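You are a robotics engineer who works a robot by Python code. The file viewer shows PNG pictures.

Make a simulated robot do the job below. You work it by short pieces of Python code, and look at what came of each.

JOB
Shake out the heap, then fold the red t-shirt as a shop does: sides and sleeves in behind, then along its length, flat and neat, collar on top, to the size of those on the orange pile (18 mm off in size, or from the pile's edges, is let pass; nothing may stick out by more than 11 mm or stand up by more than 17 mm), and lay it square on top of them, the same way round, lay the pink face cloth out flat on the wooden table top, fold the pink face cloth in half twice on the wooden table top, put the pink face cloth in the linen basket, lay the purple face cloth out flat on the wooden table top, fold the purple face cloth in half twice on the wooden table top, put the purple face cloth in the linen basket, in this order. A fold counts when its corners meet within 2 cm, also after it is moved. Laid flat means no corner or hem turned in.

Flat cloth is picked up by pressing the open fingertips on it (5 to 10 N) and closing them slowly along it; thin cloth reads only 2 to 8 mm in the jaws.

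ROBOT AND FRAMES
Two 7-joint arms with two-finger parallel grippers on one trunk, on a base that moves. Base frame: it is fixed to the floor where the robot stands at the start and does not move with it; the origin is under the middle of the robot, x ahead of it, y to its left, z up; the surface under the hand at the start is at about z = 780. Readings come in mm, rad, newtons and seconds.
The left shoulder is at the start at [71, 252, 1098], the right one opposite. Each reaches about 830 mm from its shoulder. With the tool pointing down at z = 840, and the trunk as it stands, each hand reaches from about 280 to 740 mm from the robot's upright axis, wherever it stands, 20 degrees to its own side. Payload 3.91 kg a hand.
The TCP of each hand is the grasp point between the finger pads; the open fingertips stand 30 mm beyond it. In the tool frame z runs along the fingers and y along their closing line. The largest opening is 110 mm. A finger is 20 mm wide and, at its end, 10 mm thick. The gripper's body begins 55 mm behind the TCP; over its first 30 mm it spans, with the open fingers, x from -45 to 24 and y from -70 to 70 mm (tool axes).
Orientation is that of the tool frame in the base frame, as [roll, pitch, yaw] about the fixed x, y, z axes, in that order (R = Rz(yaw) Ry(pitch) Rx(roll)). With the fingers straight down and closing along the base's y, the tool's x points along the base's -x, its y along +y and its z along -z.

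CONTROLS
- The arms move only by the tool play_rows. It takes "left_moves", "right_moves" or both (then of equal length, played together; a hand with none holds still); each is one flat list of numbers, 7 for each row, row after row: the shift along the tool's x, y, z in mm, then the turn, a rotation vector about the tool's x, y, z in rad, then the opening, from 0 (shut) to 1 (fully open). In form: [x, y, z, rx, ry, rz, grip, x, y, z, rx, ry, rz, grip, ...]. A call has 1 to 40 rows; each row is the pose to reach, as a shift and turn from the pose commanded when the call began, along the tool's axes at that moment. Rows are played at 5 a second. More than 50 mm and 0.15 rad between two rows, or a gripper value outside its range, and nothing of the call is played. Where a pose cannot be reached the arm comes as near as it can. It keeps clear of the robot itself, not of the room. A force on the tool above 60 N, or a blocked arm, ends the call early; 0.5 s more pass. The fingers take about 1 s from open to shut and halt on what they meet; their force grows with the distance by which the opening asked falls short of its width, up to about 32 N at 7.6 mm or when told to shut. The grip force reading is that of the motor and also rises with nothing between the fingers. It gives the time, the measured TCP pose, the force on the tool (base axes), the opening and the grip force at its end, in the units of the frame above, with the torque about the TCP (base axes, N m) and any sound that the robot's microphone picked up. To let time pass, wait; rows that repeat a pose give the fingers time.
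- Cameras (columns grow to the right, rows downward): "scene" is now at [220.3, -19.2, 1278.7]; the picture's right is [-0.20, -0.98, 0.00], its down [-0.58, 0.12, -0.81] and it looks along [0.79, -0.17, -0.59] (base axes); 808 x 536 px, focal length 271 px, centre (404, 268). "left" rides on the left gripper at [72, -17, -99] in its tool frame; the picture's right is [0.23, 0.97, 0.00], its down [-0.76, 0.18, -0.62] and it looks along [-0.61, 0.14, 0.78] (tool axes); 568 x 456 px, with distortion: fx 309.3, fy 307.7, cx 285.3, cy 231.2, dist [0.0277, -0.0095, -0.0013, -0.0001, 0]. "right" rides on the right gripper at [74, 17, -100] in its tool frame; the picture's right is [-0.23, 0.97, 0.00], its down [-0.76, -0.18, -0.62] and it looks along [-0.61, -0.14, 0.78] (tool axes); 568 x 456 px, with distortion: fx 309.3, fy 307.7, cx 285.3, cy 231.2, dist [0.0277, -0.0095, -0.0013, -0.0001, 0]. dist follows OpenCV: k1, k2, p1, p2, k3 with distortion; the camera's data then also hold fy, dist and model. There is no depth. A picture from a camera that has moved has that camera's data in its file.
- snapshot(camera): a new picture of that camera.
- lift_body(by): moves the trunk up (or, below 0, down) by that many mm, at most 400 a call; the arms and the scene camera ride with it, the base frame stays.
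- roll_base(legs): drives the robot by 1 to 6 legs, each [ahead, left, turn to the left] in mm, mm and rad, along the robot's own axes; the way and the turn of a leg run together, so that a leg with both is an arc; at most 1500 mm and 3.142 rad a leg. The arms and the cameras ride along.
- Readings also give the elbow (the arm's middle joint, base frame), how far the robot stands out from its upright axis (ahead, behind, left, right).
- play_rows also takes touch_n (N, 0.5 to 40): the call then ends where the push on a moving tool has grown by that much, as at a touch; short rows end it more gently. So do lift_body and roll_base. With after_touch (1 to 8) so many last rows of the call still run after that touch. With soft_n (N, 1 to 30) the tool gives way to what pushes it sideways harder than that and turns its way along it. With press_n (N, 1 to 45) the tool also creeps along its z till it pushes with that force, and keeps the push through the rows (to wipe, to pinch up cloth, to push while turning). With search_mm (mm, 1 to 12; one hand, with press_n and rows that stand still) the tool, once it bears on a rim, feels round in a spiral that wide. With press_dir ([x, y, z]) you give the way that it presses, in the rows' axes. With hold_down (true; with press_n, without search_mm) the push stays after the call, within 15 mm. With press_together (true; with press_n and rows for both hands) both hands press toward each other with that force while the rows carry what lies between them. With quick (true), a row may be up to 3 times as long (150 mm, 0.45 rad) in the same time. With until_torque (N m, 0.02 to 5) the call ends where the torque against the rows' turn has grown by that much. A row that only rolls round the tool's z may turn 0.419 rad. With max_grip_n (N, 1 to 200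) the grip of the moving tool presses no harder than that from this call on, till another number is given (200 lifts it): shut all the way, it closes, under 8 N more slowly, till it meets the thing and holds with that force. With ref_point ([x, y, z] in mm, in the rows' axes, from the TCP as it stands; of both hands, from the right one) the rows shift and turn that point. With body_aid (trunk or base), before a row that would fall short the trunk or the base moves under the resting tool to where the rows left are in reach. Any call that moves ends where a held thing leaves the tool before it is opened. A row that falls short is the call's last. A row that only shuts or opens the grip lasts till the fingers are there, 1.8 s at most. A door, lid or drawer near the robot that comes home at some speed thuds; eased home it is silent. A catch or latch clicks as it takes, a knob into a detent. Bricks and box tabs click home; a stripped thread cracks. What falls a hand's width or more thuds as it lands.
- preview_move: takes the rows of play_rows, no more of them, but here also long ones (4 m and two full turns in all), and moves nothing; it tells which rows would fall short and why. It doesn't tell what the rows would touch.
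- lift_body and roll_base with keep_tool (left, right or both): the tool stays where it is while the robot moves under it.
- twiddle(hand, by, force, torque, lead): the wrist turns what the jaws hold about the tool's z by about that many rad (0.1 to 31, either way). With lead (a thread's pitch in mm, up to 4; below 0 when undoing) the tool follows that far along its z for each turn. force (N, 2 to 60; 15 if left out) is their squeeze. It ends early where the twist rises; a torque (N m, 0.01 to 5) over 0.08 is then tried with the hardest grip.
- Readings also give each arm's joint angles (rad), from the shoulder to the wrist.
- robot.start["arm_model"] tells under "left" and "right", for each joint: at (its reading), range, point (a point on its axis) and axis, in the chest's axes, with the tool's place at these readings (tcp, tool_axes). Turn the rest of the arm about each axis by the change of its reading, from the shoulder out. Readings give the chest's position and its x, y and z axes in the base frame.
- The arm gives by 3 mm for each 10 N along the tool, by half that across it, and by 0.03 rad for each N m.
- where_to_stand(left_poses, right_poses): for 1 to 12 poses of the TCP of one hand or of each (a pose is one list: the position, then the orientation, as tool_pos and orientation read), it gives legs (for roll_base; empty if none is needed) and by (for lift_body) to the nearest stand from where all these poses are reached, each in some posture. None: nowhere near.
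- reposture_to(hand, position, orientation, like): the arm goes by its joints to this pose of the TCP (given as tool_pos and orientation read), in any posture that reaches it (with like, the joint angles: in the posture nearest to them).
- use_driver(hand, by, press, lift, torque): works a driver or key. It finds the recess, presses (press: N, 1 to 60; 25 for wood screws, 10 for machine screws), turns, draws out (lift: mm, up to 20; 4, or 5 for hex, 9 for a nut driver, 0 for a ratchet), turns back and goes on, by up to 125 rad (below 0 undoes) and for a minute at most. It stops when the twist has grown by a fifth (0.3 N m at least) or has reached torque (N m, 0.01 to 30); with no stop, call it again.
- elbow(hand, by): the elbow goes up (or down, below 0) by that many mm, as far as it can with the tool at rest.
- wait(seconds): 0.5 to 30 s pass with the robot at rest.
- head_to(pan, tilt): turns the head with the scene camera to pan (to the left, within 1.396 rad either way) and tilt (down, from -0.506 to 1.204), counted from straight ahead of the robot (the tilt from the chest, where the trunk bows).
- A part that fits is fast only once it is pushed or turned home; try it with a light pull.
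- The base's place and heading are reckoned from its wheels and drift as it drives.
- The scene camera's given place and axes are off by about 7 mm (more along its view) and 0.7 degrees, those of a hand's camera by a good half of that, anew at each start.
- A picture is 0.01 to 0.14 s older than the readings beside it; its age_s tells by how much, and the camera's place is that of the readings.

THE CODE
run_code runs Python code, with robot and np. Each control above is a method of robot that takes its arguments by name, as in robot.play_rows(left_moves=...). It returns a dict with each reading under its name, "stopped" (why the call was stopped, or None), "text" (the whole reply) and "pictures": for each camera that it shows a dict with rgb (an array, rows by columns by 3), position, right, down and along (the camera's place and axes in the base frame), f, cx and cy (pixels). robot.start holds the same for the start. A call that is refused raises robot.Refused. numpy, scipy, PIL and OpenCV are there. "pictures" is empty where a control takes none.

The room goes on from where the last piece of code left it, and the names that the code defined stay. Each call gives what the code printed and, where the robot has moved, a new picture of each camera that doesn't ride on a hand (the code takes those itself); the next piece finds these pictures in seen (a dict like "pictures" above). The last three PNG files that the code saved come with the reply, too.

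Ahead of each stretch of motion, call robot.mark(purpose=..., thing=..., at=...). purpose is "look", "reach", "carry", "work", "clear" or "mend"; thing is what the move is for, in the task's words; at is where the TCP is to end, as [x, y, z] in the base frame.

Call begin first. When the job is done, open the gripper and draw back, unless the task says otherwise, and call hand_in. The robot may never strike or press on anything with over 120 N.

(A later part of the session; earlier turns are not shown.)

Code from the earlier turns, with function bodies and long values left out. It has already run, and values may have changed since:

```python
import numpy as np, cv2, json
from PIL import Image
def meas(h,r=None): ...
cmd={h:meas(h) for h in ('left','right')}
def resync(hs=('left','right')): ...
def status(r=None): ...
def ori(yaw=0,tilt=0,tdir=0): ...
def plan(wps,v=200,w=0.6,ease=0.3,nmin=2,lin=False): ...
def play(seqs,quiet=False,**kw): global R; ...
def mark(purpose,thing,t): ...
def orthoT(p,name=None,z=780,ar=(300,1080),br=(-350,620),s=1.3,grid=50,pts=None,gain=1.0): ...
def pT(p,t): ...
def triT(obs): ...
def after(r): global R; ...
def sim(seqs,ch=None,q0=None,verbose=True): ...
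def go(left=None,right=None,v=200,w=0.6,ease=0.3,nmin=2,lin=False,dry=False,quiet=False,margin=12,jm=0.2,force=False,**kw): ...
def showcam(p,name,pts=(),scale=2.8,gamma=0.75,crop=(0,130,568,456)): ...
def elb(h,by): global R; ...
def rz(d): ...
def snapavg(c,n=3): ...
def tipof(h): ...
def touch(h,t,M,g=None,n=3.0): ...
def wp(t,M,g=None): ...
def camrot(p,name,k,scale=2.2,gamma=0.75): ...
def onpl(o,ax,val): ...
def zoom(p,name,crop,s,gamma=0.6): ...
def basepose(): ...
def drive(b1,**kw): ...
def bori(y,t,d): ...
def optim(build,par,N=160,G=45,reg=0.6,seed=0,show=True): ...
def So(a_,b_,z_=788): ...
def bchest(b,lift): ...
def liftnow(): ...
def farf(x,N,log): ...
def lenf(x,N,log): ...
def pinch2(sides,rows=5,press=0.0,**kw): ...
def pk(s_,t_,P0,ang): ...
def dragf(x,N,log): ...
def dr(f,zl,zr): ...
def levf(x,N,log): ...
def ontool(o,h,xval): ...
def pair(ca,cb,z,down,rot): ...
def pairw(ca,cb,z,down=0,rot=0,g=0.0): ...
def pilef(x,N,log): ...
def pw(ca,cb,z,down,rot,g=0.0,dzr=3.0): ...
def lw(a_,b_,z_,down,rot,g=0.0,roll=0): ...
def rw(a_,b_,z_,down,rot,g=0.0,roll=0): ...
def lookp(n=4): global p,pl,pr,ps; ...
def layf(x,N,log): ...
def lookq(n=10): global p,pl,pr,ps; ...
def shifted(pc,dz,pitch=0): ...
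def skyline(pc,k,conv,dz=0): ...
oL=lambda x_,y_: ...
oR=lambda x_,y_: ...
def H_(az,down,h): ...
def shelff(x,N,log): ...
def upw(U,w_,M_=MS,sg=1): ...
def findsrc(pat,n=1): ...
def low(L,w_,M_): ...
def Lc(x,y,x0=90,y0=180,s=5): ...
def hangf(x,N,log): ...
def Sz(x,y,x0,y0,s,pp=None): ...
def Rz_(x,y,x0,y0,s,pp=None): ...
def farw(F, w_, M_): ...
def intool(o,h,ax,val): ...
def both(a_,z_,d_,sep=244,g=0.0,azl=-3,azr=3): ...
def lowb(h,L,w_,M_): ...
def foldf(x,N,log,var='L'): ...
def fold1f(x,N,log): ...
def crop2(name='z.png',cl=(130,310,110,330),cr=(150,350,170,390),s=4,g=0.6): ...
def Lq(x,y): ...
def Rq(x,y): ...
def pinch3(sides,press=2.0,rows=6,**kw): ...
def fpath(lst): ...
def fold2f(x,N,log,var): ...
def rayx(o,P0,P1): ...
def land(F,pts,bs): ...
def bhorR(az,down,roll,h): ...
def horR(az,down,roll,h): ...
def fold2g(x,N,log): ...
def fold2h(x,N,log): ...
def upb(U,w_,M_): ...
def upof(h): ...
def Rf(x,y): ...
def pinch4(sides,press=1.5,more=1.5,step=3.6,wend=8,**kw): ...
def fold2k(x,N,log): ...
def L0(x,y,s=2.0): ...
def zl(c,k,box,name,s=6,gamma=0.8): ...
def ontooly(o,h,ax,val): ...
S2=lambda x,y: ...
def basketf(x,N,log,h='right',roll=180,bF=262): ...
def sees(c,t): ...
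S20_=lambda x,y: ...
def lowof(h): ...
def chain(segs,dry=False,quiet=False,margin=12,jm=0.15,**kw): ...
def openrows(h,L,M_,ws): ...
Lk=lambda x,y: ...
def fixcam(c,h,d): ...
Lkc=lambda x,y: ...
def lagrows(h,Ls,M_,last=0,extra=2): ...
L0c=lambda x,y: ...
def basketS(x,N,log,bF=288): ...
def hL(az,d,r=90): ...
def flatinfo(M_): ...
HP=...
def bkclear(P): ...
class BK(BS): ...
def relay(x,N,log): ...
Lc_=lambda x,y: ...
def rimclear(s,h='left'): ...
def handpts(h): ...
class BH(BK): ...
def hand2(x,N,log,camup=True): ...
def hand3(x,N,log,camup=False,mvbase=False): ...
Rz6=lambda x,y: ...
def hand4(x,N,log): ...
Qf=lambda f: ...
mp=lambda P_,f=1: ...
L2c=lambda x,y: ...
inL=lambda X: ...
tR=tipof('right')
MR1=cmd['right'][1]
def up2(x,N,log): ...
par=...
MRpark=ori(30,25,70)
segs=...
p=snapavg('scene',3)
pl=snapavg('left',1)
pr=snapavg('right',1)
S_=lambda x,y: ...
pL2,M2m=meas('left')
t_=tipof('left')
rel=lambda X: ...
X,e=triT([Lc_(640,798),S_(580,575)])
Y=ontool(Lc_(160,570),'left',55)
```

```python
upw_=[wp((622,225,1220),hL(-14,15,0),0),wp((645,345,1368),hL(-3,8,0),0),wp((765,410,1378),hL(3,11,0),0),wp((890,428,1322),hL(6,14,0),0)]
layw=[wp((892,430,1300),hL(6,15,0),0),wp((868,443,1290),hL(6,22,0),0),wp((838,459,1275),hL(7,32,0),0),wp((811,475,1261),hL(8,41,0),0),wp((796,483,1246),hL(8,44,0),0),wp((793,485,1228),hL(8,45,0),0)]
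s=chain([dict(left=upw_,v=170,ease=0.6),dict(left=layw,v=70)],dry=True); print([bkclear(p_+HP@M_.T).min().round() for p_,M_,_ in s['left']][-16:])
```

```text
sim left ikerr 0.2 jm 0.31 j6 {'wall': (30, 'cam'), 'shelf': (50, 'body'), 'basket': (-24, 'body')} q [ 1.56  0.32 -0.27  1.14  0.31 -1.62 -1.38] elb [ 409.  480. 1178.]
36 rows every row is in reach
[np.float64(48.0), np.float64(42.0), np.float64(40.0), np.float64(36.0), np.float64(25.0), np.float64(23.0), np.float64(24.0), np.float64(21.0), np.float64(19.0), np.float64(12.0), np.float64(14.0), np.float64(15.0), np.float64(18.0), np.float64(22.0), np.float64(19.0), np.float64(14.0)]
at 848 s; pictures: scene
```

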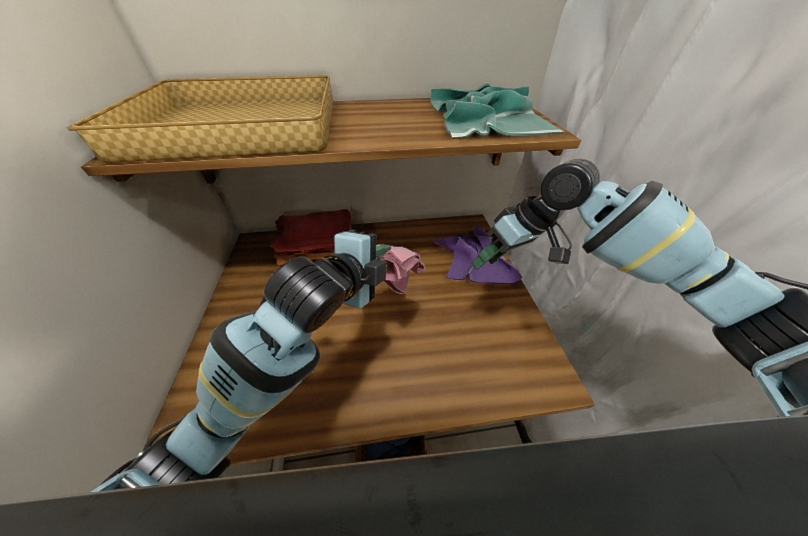

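```python
upw_=[wp((610,225,1220),hL(-14,14,0),0),wp((632,345,1368),hL(-3,6,0),0),wp((765,410,1378),hL(3,11,0),0),wp((890,428,1324),hL(6,14,0),0)]
r_h=robot.head_to(pan=0.2,tilt=0.42)
mark('carry','pink face cloth',(861,425,1331))
chain([dict(left=upw_,v=170,ease=0.6)],jm=0.15,margin=-10)
p=snapavg('scene',3); pl=snapavg('left',1); plc=fixcam(pl,'left',(4.5,0,2.3))
camrot(pl,'l.png',1,2.2,0.8); zoom(p,'z.png',(270,150,440,285),6.5,0.85)
```

```text
sim left ikerr 0.1 jm 0.31 j6 {'wall': (46, 'elbow'), 'basket': (-3, 'body')} q [ 1.65  0.18 -0.32  0.91  0.13 -0.96 -1.31] elb [ 423.  435. 1205.]
left joints allow a turn about the tool's z of: [2.269, -4.363]|stops so far: 6
t 854.4 stopped None
  left [ 861.2  426.2 1330.5] z [ 0.97  0.1  -0.24] y [0.24 0.03 0.97] w 9.8 gf 31.7 F [-0.  -2.3 -1. ] elb [ 423.  437. 1205.] q [ 1.65  0.19 -0.34  0.91  0.14 -0.96 -1.3 ]
  right [ 594.  -102.6 1022.4] z [ 0.15  0.4  -0.9 ] y [-0.51  0.81  0.27] w 42.2 gf 0.0 F [0.8 0.3 0.3] elb [ 317. -349. 1122.] q [ 1.28  0.82 -0.91  1.68  1.44 -1.45  0.2 ]
at 855 s; pictures: scene, l.png, z.png
```

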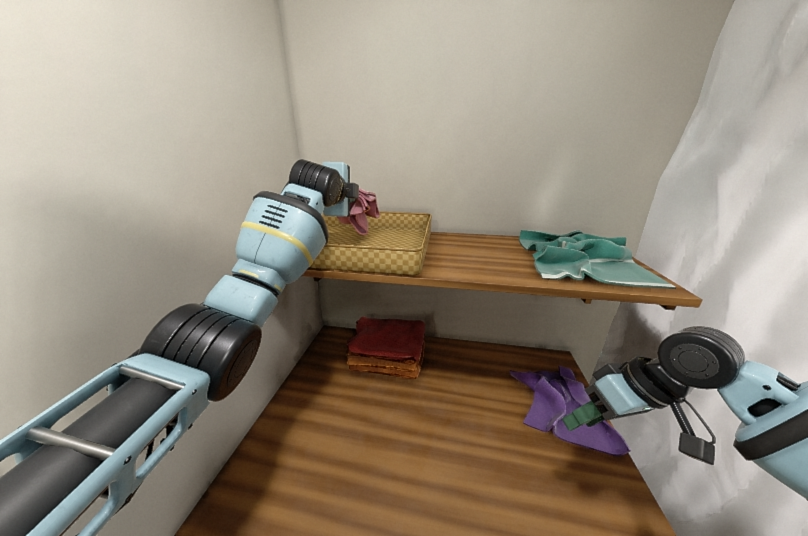

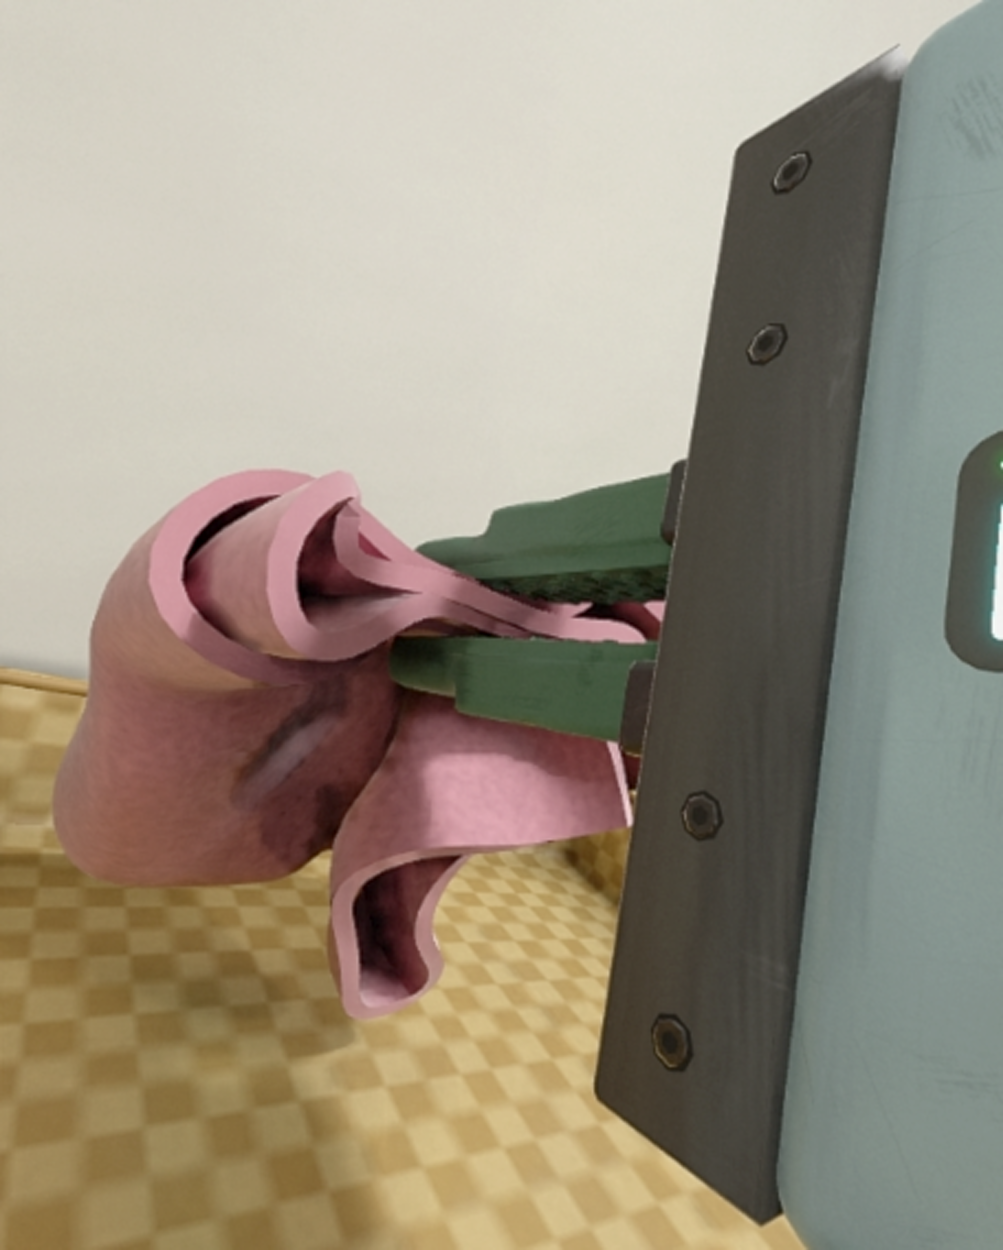

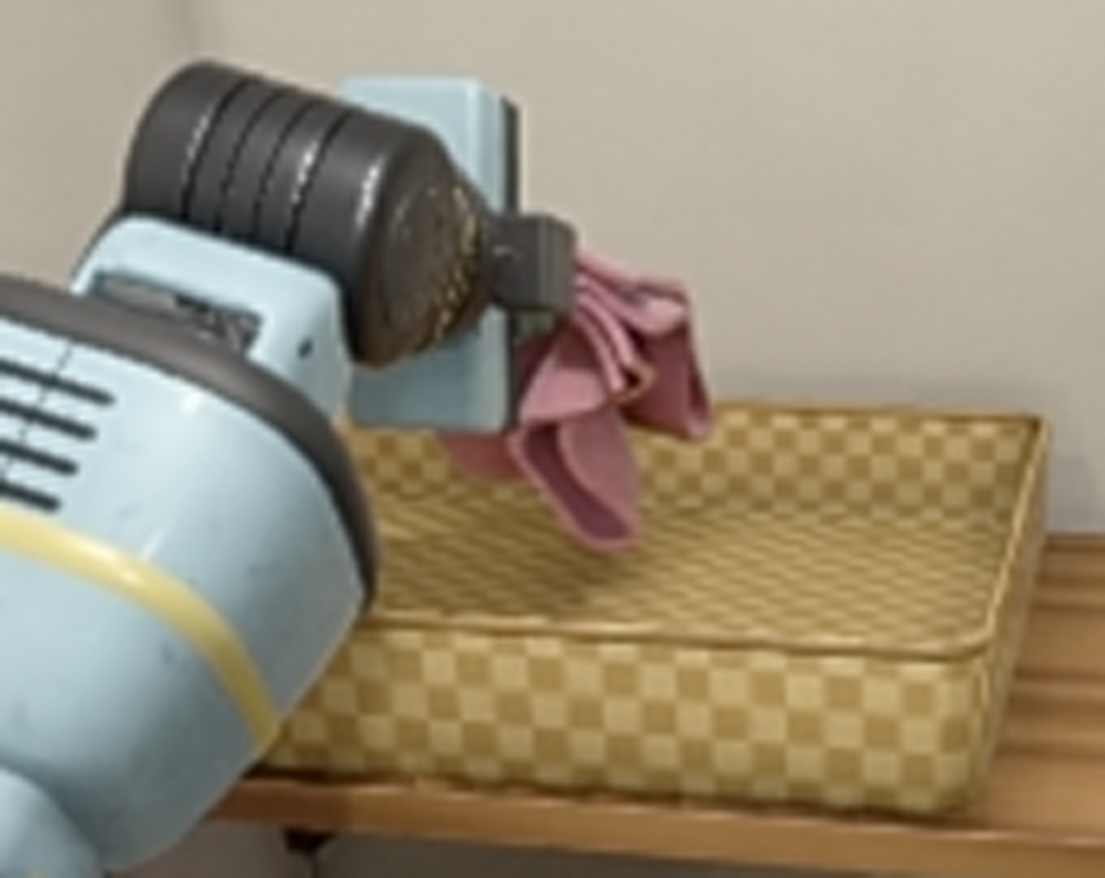

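```python
lay1=[wp((893,416,1303),hL(6,15,0),0),wp((868,420,1291),hL(6,22,0),0),wp((838,424,1277),hL(6,32,0),0),wp((811,430,1264),hL(6,41,0),0)]
s=plan({'left':lay1},70,0.6); print(rimclear(s))
mark('carry','pink face cloth',(788,428,1284))
go(left=lay1,v=65,w=0.5,jm=0.15,margin=-30,quiet=True); status()
p=snapavg('scene',3); pl=snapavg('left',1); plc=fixcam(pl,'left',(4.5,0,2.3))
camrot(pl,'l.png',1,2.2,0.7); zoom(p,'z.png',(280,160,450,295),6.5,0.85)
```

```text
13.9
left joints allow a turn about the tool's z of: [1.92, -4.887]|stops so far: 6
t 857.5 stopped None
  left [ 788.3  428.9 1282.5] z [ 0.75  0.08 -0.66] y [0.65 0.07 0.75] w 9.8 gf 31.5 F [ 0.5 -1.7 -0.5] elb [ 420.  451. 1201.] q [ 1.64  0.23 -0.31  1.08  0.28 -1.57 -1.34]
  right [ 593.9 -102.8 1022.3] z [ 0.15  0.4  -0.9 ] y [-0.51  0.81  0.27] w 42.2 gf 0.0 F [0.7 0.1 0.2] elb [ 317. -349. 1122.] q [ 1.28  0.82 -0.91  1.68  1.44 -1.45  0.2 ]
at 858 s; pictures: scene, l.png, z.png
```

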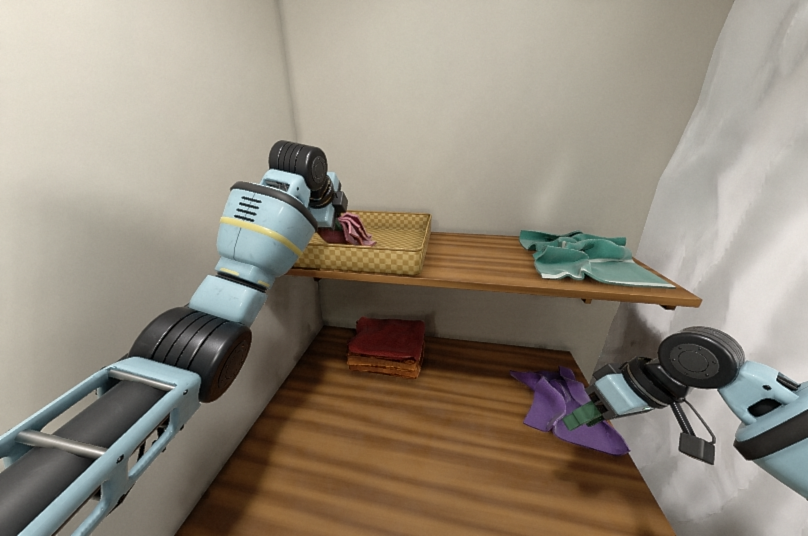

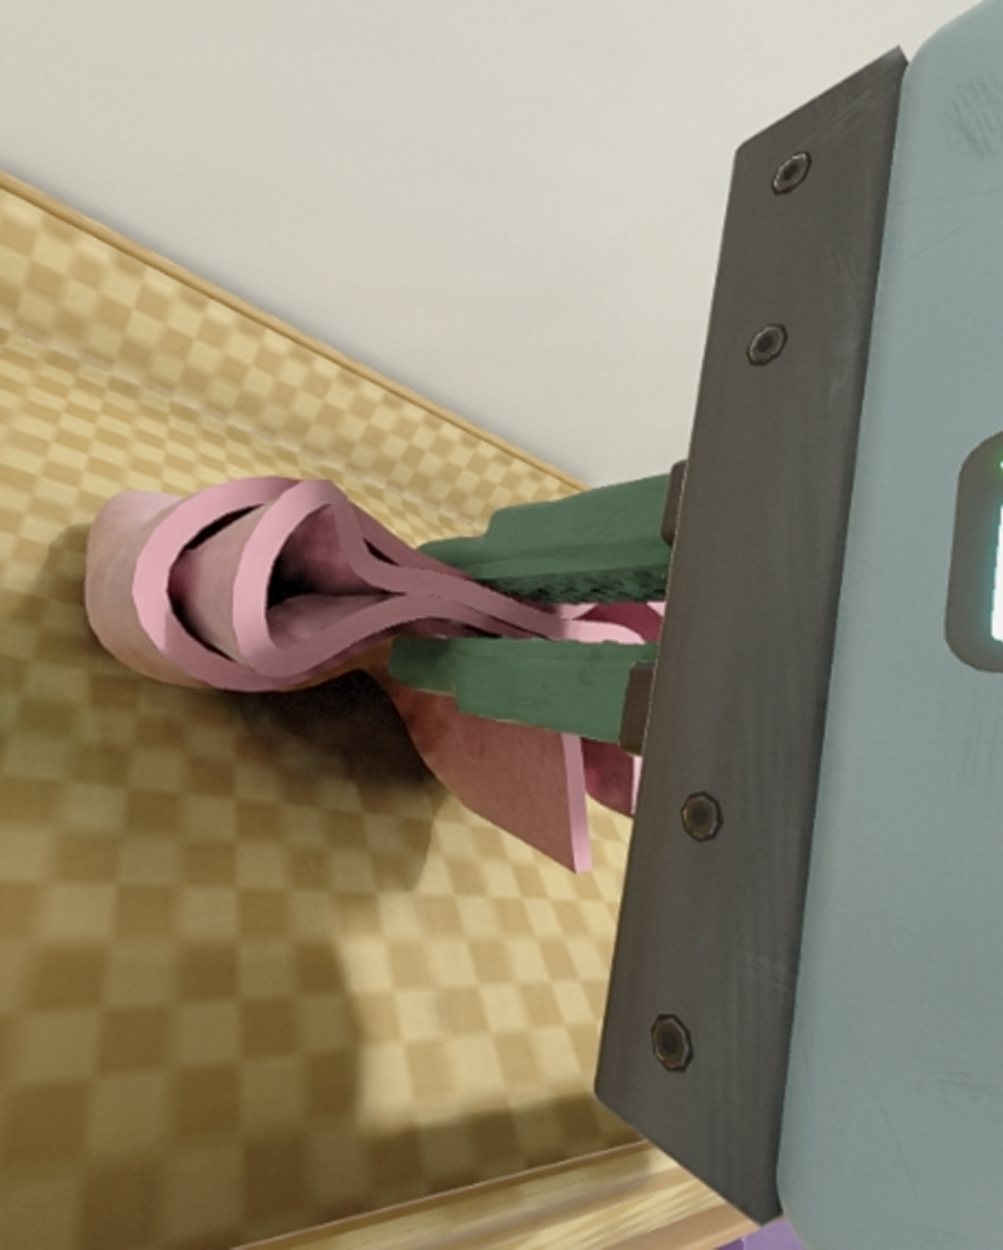

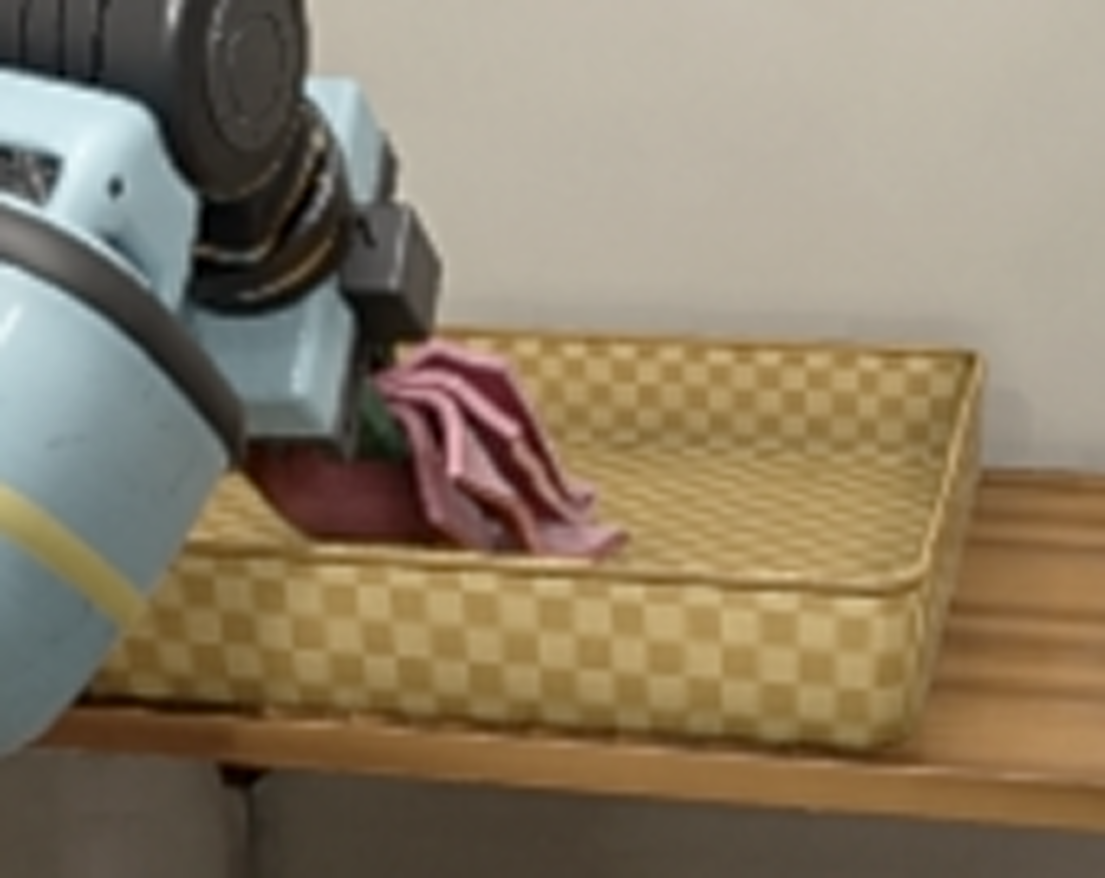

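```python
lay2=[wp((797,436,1249),hL(7,44,0),0),wp((792,450,1231),hL(8,45,0),0),wp((791,484,1226),hL(8,45,0),0)]
s=plan({'left':lay2},50,0.5); FP=np.array([[x_,y_,z_] for x_ in (-10,10) for y_,z_ in ((-24,-55),(-24,-40),(-22,-25),(-22,-10),(-22,8),(-15,30))],float)
print(rimclear(s),min(bkclear(p_+FP[:,:]@M_.T).min() for p_,M_,_ in s['left']).round(1))
mark('carry','pink face cloth',(770,481,1247))
go(left=lay2,v=50,w=0.5,jm=0.15,margin=-30,quiet=True,touch_n=4); status()
p=snapavg('scene',3); pl=snapavg('left',1); plc=fixcam(pl,'left',(4.5,0,2.3))
camrot(pl,'l.png',1,2.2,0.7); zoom(p,'z.png',(290,190,410,280),9,0.85)
```

```text
12.4 9.7
left joints allow a turn about the tool's z of: [1.92, -5.061]|stops so far: 6
t 861.5 stopped None
  left [ 769.   482.5 1246.8] z [ 0.7   0.1  -0.71] y [0.7 0.1 0.7] w 9.8 gf 31.7 F [ 0.3 -1.7 -0.3] elb [ 410.  479. 1173.] q [ 1.55  0.31 -0.25  1.16  0.3  -1.64 -1.39]
  right [ 593.9 -102.8 1022.3] z [ 0.15  0.4  -0.9 ] y [-0.51  0.81  0.27] w 42.2 gf 0.1 F [ 0.9 -0.   0. ] elb [ 319. -349. 1121.] q [ 1.28  0.82 -0.91  1.68  1.44 -1.45  0.2 ]
at 862 s; pictures: scene, l.png, z.png
```

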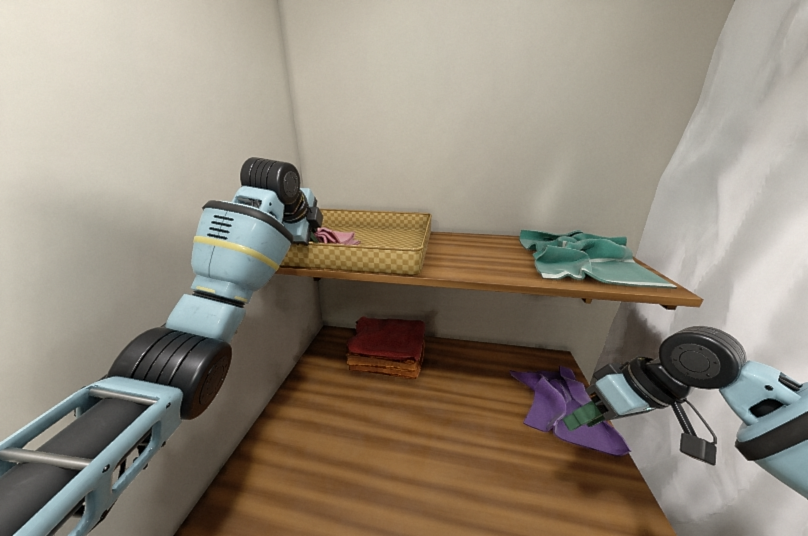

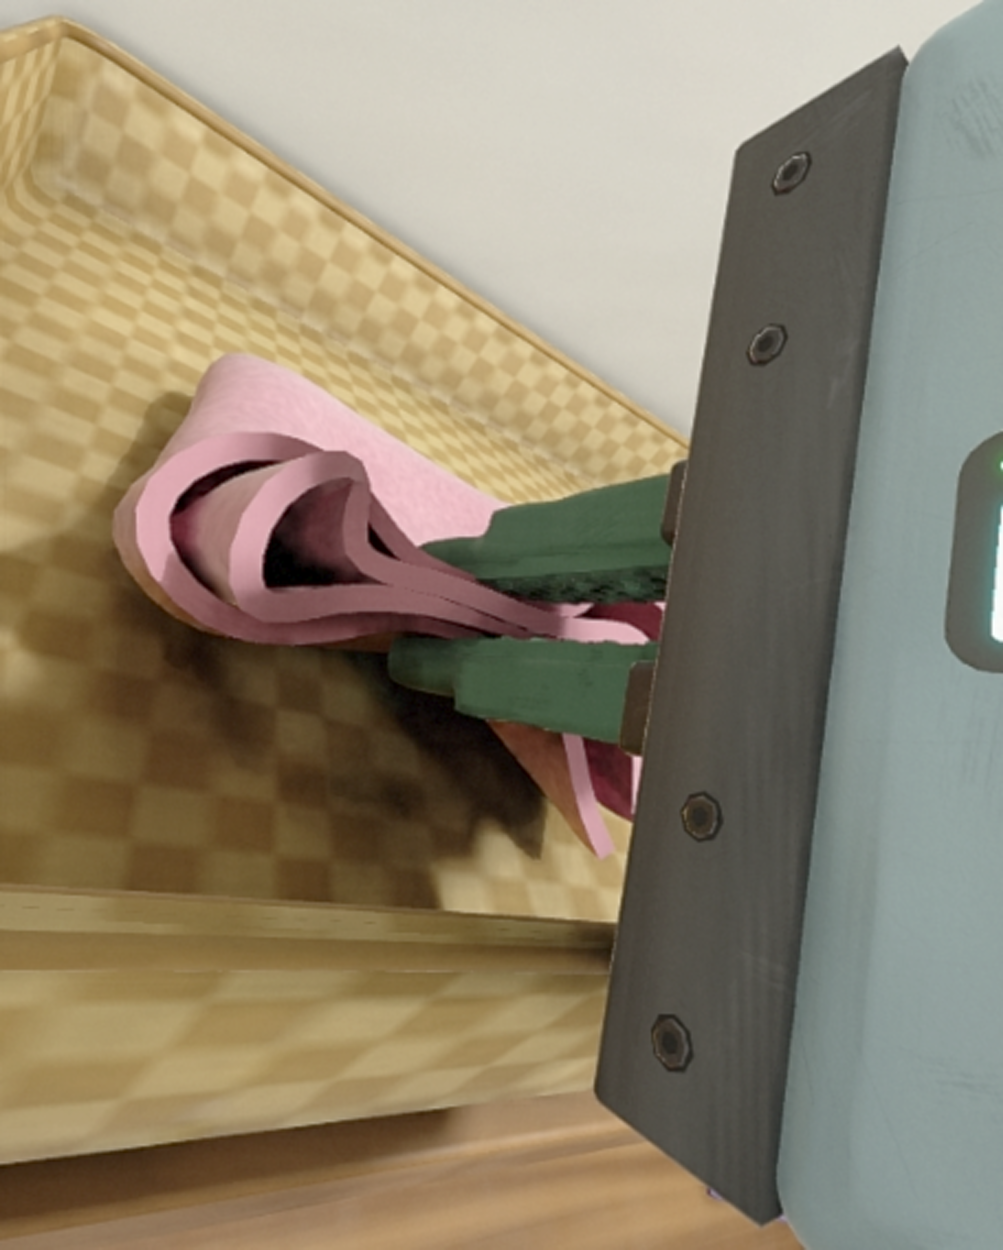

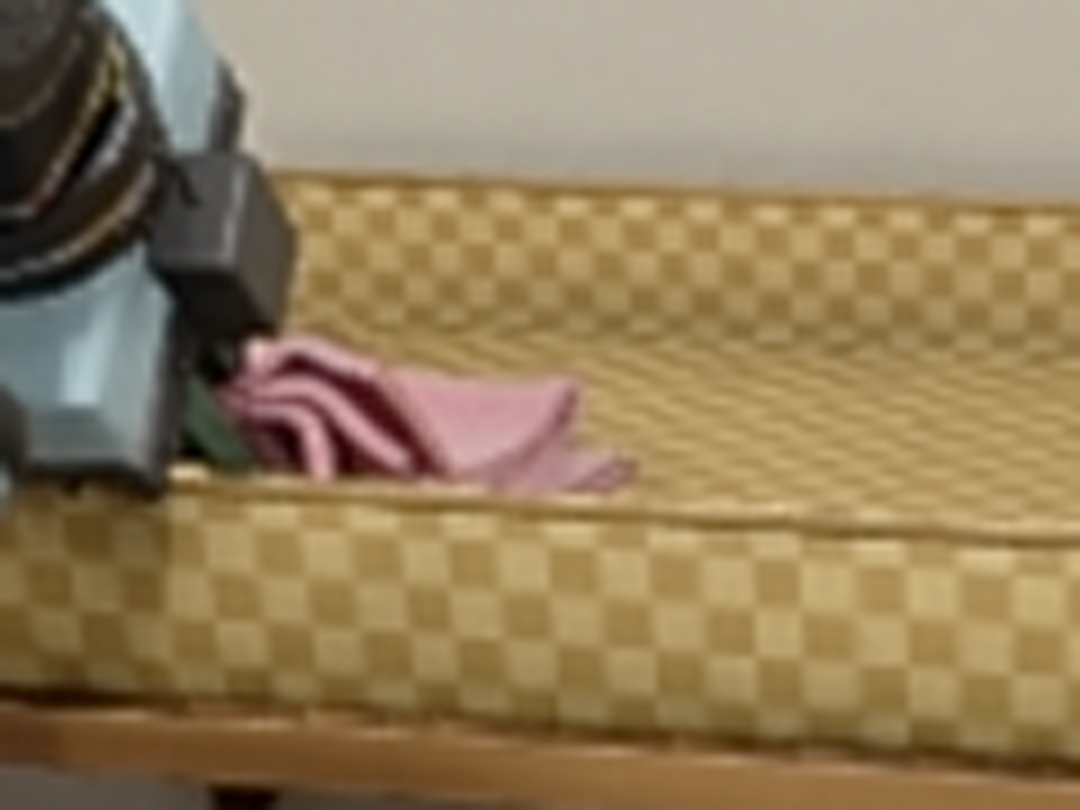

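```python
import inspect
status()
```

```text
t 861.5 stopped None
  left [ 769.   482.5 1246.8] z [ 0.7   0.1  -0.71] y [0.7 0.1 0.7] w 9.8 gf 31.7 F [ 0.3 -1.7 -0.3] elb [ 410.  479. 1173.] q [ 1.55  0.31 -0.25  1.16  0.3  -1.64 -1.39]
  right [ 593.9 -102.8 1022.3] z [ 0.15  0.4  -0.9 ] y [-0.51  0.81  0.27] w 42.2 gf 0.1 F [ 0.9 -0.   0. ] elb [ 319. -349. 1121.] q [ 1.28  0.82 -0.91  1.68  1.44 -1.45  0.2 ]
at 862 s; pictures: none, as the robot has not moved
```

```python
p=snapavg('scene',3); pl=snapavg('left',3); plc=fixcam(pl,'left',(4.5,0,2.3))
Image.fromarray(p['rgb']).resize((1616,1072),Image.BICUBIC).save('s.png')
camrot(pl,'l.png',0,2.0,0.75)
print(HP.shape)
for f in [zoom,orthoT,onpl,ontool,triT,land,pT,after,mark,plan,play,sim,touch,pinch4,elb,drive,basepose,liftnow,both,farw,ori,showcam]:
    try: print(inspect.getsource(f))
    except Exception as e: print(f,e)
```

```text
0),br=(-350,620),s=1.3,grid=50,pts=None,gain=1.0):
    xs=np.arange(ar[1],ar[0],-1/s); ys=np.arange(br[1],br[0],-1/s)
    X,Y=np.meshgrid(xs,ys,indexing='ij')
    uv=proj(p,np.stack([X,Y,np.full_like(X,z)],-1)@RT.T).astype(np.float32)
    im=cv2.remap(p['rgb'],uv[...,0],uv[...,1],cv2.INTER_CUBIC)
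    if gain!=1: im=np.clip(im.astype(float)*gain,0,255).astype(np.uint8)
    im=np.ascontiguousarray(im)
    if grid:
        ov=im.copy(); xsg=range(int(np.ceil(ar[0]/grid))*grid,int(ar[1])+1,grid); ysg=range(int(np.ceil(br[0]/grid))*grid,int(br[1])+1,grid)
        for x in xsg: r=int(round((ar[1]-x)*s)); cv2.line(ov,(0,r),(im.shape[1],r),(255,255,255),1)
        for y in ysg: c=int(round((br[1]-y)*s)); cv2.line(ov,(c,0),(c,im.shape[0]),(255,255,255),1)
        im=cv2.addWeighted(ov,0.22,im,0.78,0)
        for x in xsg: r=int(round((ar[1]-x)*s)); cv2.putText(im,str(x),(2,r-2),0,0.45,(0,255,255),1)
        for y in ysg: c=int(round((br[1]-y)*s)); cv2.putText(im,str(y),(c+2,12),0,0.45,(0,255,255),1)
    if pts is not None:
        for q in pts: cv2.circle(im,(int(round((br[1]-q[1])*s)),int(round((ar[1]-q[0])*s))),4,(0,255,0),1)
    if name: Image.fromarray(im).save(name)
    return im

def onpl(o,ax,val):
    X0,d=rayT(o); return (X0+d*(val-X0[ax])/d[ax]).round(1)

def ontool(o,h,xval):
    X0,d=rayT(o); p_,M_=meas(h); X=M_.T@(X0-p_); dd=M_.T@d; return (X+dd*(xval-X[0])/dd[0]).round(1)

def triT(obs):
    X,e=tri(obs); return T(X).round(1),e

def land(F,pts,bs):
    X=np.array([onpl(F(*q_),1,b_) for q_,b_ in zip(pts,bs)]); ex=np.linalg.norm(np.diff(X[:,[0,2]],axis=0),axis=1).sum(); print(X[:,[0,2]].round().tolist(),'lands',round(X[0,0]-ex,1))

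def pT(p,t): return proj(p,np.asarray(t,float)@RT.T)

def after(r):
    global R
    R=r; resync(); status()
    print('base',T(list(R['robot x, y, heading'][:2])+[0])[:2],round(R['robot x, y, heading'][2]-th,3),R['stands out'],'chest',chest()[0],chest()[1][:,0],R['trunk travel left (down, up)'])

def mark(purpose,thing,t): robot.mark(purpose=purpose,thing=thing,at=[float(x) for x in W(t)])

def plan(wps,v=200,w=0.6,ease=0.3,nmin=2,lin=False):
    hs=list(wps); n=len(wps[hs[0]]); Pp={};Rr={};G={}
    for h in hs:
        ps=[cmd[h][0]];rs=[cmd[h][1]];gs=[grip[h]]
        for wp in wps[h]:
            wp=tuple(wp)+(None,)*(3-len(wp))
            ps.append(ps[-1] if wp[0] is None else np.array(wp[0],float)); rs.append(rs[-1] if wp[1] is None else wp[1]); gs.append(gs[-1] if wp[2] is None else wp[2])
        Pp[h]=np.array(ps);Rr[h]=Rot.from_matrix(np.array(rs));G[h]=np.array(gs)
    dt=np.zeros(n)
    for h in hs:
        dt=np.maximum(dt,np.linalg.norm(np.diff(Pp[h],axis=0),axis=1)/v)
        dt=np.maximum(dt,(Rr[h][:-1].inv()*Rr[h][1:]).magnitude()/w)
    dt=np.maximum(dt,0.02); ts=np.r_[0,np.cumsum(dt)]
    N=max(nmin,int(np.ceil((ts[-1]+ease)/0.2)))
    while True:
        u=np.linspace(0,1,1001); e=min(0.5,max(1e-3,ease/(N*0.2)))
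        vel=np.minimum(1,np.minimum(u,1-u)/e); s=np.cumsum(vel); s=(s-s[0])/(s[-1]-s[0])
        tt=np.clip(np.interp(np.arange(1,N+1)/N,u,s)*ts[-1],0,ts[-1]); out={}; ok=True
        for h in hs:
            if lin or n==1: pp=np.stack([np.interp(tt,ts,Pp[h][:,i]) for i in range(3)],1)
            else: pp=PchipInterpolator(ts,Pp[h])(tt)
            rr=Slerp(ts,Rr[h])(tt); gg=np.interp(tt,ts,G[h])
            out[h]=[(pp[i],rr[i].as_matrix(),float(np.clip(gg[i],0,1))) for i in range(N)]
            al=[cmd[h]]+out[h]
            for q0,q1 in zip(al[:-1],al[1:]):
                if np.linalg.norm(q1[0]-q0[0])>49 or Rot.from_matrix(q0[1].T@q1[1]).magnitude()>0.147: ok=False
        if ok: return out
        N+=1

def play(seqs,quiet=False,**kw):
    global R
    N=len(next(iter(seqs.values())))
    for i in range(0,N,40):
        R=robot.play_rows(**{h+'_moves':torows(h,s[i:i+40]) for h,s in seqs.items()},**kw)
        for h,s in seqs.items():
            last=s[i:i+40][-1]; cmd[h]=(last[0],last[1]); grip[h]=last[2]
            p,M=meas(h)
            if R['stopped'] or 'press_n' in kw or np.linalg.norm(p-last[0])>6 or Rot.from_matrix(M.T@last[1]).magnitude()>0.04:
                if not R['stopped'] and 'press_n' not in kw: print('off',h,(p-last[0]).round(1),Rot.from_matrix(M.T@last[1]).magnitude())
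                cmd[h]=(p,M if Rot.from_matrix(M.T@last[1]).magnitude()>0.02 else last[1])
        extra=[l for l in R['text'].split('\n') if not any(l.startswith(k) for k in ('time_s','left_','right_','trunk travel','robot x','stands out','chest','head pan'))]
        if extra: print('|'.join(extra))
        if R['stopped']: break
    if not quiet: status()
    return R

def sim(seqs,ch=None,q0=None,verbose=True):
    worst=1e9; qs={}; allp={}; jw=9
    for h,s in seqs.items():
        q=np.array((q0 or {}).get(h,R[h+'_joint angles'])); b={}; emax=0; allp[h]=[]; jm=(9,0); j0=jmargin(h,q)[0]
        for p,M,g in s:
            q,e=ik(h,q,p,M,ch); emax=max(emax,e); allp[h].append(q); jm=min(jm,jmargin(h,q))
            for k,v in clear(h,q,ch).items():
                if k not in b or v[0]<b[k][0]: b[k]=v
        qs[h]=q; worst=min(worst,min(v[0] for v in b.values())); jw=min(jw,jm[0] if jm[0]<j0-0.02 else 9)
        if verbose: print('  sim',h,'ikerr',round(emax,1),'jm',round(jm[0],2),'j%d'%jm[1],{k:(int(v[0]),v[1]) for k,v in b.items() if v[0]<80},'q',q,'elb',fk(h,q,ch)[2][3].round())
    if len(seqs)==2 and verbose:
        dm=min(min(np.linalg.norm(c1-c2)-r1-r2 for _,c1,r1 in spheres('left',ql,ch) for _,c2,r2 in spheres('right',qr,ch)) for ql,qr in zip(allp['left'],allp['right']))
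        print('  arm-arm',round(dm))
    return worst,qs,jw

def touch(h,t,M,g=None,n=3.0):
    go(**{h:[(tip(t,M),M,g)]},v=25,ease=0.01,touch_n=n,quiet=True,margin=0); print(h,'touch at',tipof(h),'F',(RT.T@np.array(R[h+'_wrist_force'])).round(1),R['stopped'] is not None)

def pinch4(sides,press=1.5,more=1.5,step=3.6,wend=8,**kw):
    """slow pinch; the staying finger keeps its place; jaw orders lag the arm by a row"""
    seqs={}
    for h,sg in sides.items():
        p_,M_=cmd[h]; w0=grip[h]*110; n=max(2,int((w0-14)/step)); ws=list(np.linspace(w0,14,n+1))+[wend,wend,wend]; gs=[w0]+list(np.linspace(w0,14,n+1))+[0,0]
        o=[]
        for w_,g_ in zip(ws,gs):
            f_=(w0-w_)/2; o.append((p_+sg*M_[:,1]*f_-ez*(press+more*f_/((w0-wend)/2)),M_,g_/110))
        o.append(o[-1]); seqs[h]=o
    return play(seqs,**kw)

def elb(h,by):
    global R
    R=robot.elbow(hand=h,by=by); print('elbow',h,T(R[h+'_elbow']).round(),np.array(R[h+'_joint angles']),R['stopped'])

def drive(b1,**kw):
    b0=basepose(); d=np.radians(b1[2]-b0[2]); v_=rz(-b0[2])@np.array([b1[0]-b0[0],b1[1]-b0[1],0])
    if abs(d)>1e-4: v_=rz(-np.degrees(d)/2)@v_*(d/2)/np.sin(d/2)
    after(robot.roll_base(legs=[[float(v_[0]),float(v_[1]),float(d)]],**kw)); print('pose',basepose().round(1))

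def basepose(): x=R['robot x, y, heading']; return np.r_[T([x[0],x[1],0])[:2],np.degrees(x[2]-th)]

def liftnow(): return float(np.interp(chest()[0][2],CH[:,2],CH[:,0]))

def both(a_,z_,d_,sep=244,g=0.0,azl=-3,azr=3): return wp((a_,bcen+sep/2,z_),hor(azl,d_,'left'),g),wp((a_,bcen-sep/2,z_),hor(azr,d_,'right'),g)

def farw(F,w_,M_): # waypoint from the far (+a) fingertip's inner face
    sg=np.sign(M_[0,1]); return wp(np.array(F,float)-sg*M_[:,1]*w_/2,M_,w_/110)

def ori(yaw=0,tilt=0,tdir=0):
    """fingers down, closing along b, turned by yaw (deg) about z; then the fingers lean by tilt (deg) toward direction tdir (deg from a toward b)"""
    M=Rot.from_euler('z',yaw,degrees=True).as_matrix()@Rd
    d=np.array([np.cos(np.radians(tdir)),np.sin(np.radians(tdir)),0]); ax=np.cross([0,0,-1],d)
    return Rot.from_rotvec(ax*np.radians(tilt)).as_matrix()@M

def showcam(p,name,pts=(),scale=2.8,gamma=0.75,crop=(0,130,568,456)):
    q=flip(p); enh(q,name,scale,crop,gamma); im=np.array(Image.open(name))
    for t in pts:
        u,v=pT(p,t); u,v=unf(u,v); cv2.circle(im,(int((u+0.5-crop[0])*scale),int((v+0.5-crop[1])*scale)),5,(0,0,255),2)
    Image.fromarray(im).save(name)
at 862 s; pictures: s.png, l.png
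```

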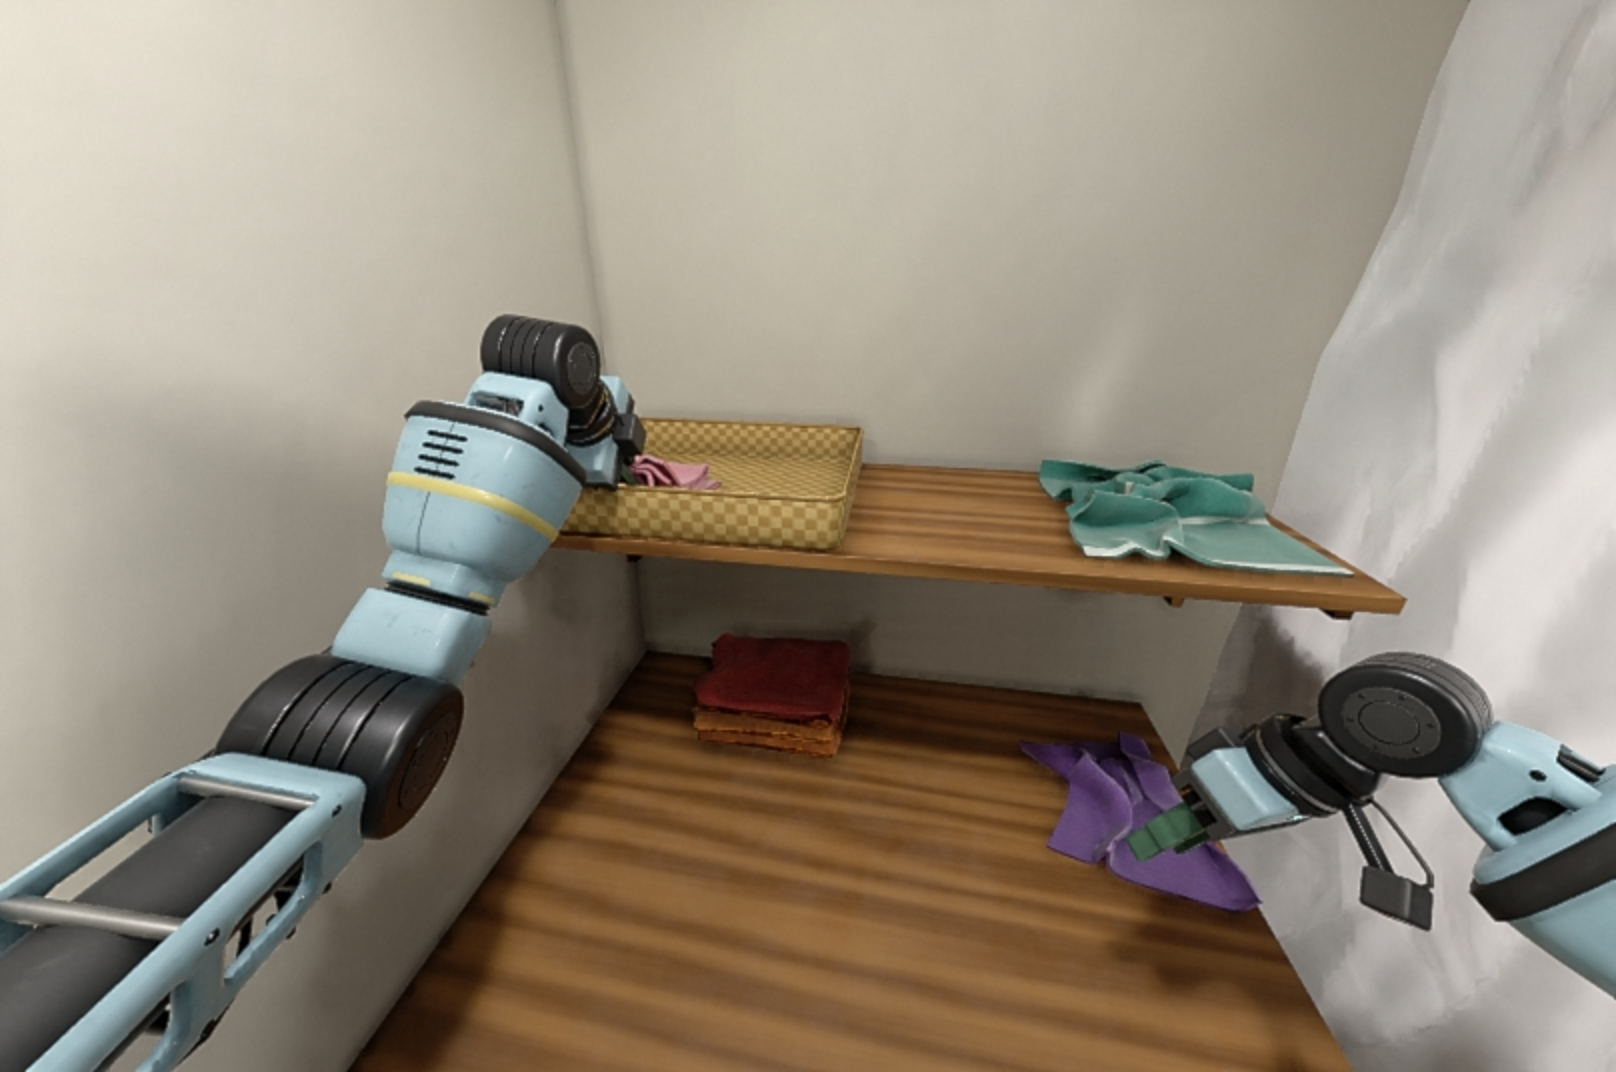

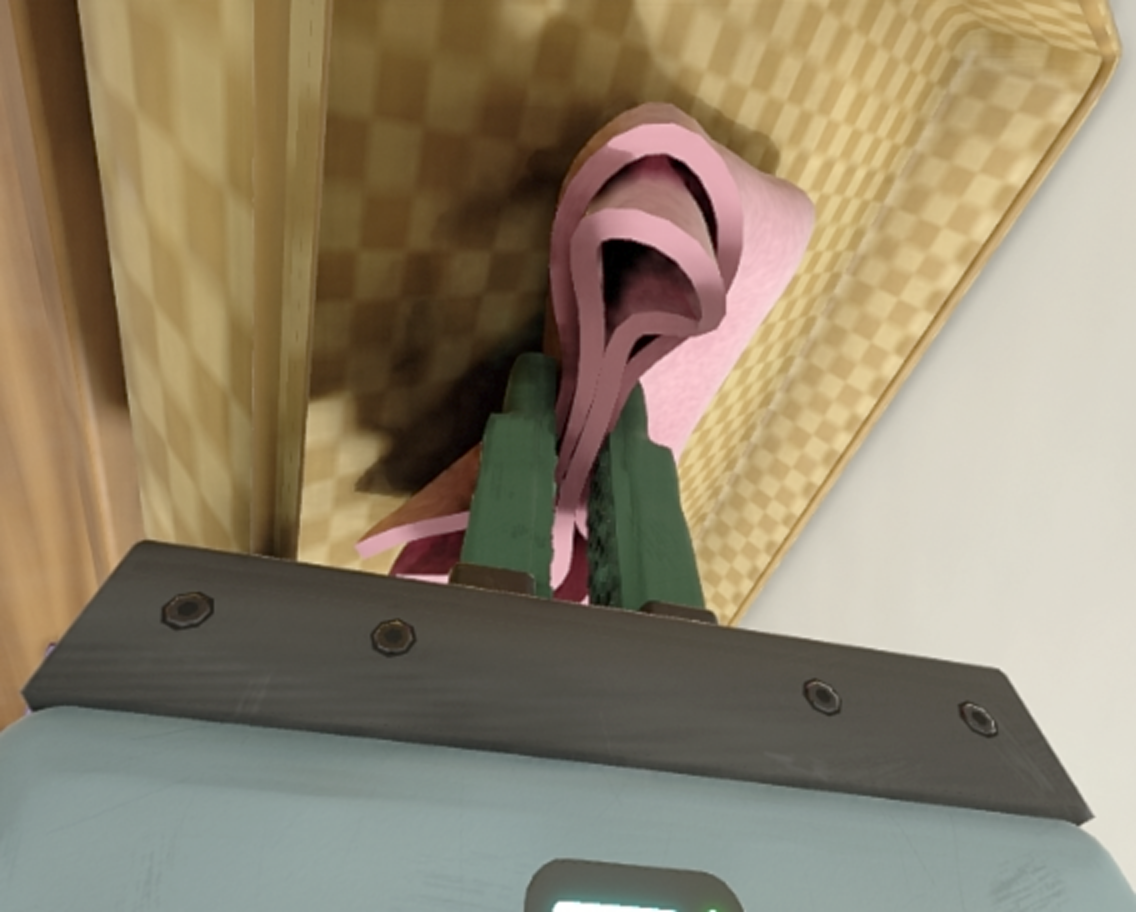

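```python
p=snapavg('scene',6)
im=p['rgb'][205:265,290:380]; Image.fromarray(cv2.resize(im,None,fx=14,fy=14,interpolation=cv2.INTER_CUBIC)).save('z.png')
print(tipof('left'),lowof('left'))
print(HP.round())
```

```text
[ 791.  484. 1226.] [ 789.25  483.75 1224.23]
[[ -24.  -70.  -55.]
 [ -24.  -70.  -85.]
 [ -24.  -70. -110.]
 [ -24.  -35.  -55.]
 [ -24.  -35.  -85.]
 [ -24.  -35. -110.]
 [ -24.    0.  -55.]
 [ -24.    0.  -85.]
 [ -24.    0. -110.]
 [ -24.   35.  -55.]
 [ -24.   35.  -85.]
 [ -24.   35. -110.]
 [ -24.   70.  -55.]
 [ -24.   70.  -85.]
 [ -24.   70. -110.]
 [  24.  -70.  -55.]
 [  24.  -70.  -85.]
 [  24.  -70. -110.]
 [  24.  -35.  -55.]
 [  24.  -35.  -85.]
 [  24.  -35. -110.]
 [  24.    0.  -55.]
 [  24.    0.  -85.]
 [  24.    0. -110.]
 [  24.   35.  -55.]
 [  24.   35.  -85.]
 [  24.   35. -110.]
 [  24.   70.  -55.]
 [  24.   70.  -85.]
 [  24.   70. -110.]
 [ -45.  -27.  -55.]
 [ -45.  -27.  -85.]
 [ -45.   27.  -55.]
 [ -45.   27.  -85.]]
at 862 s; pictures: z.png
```

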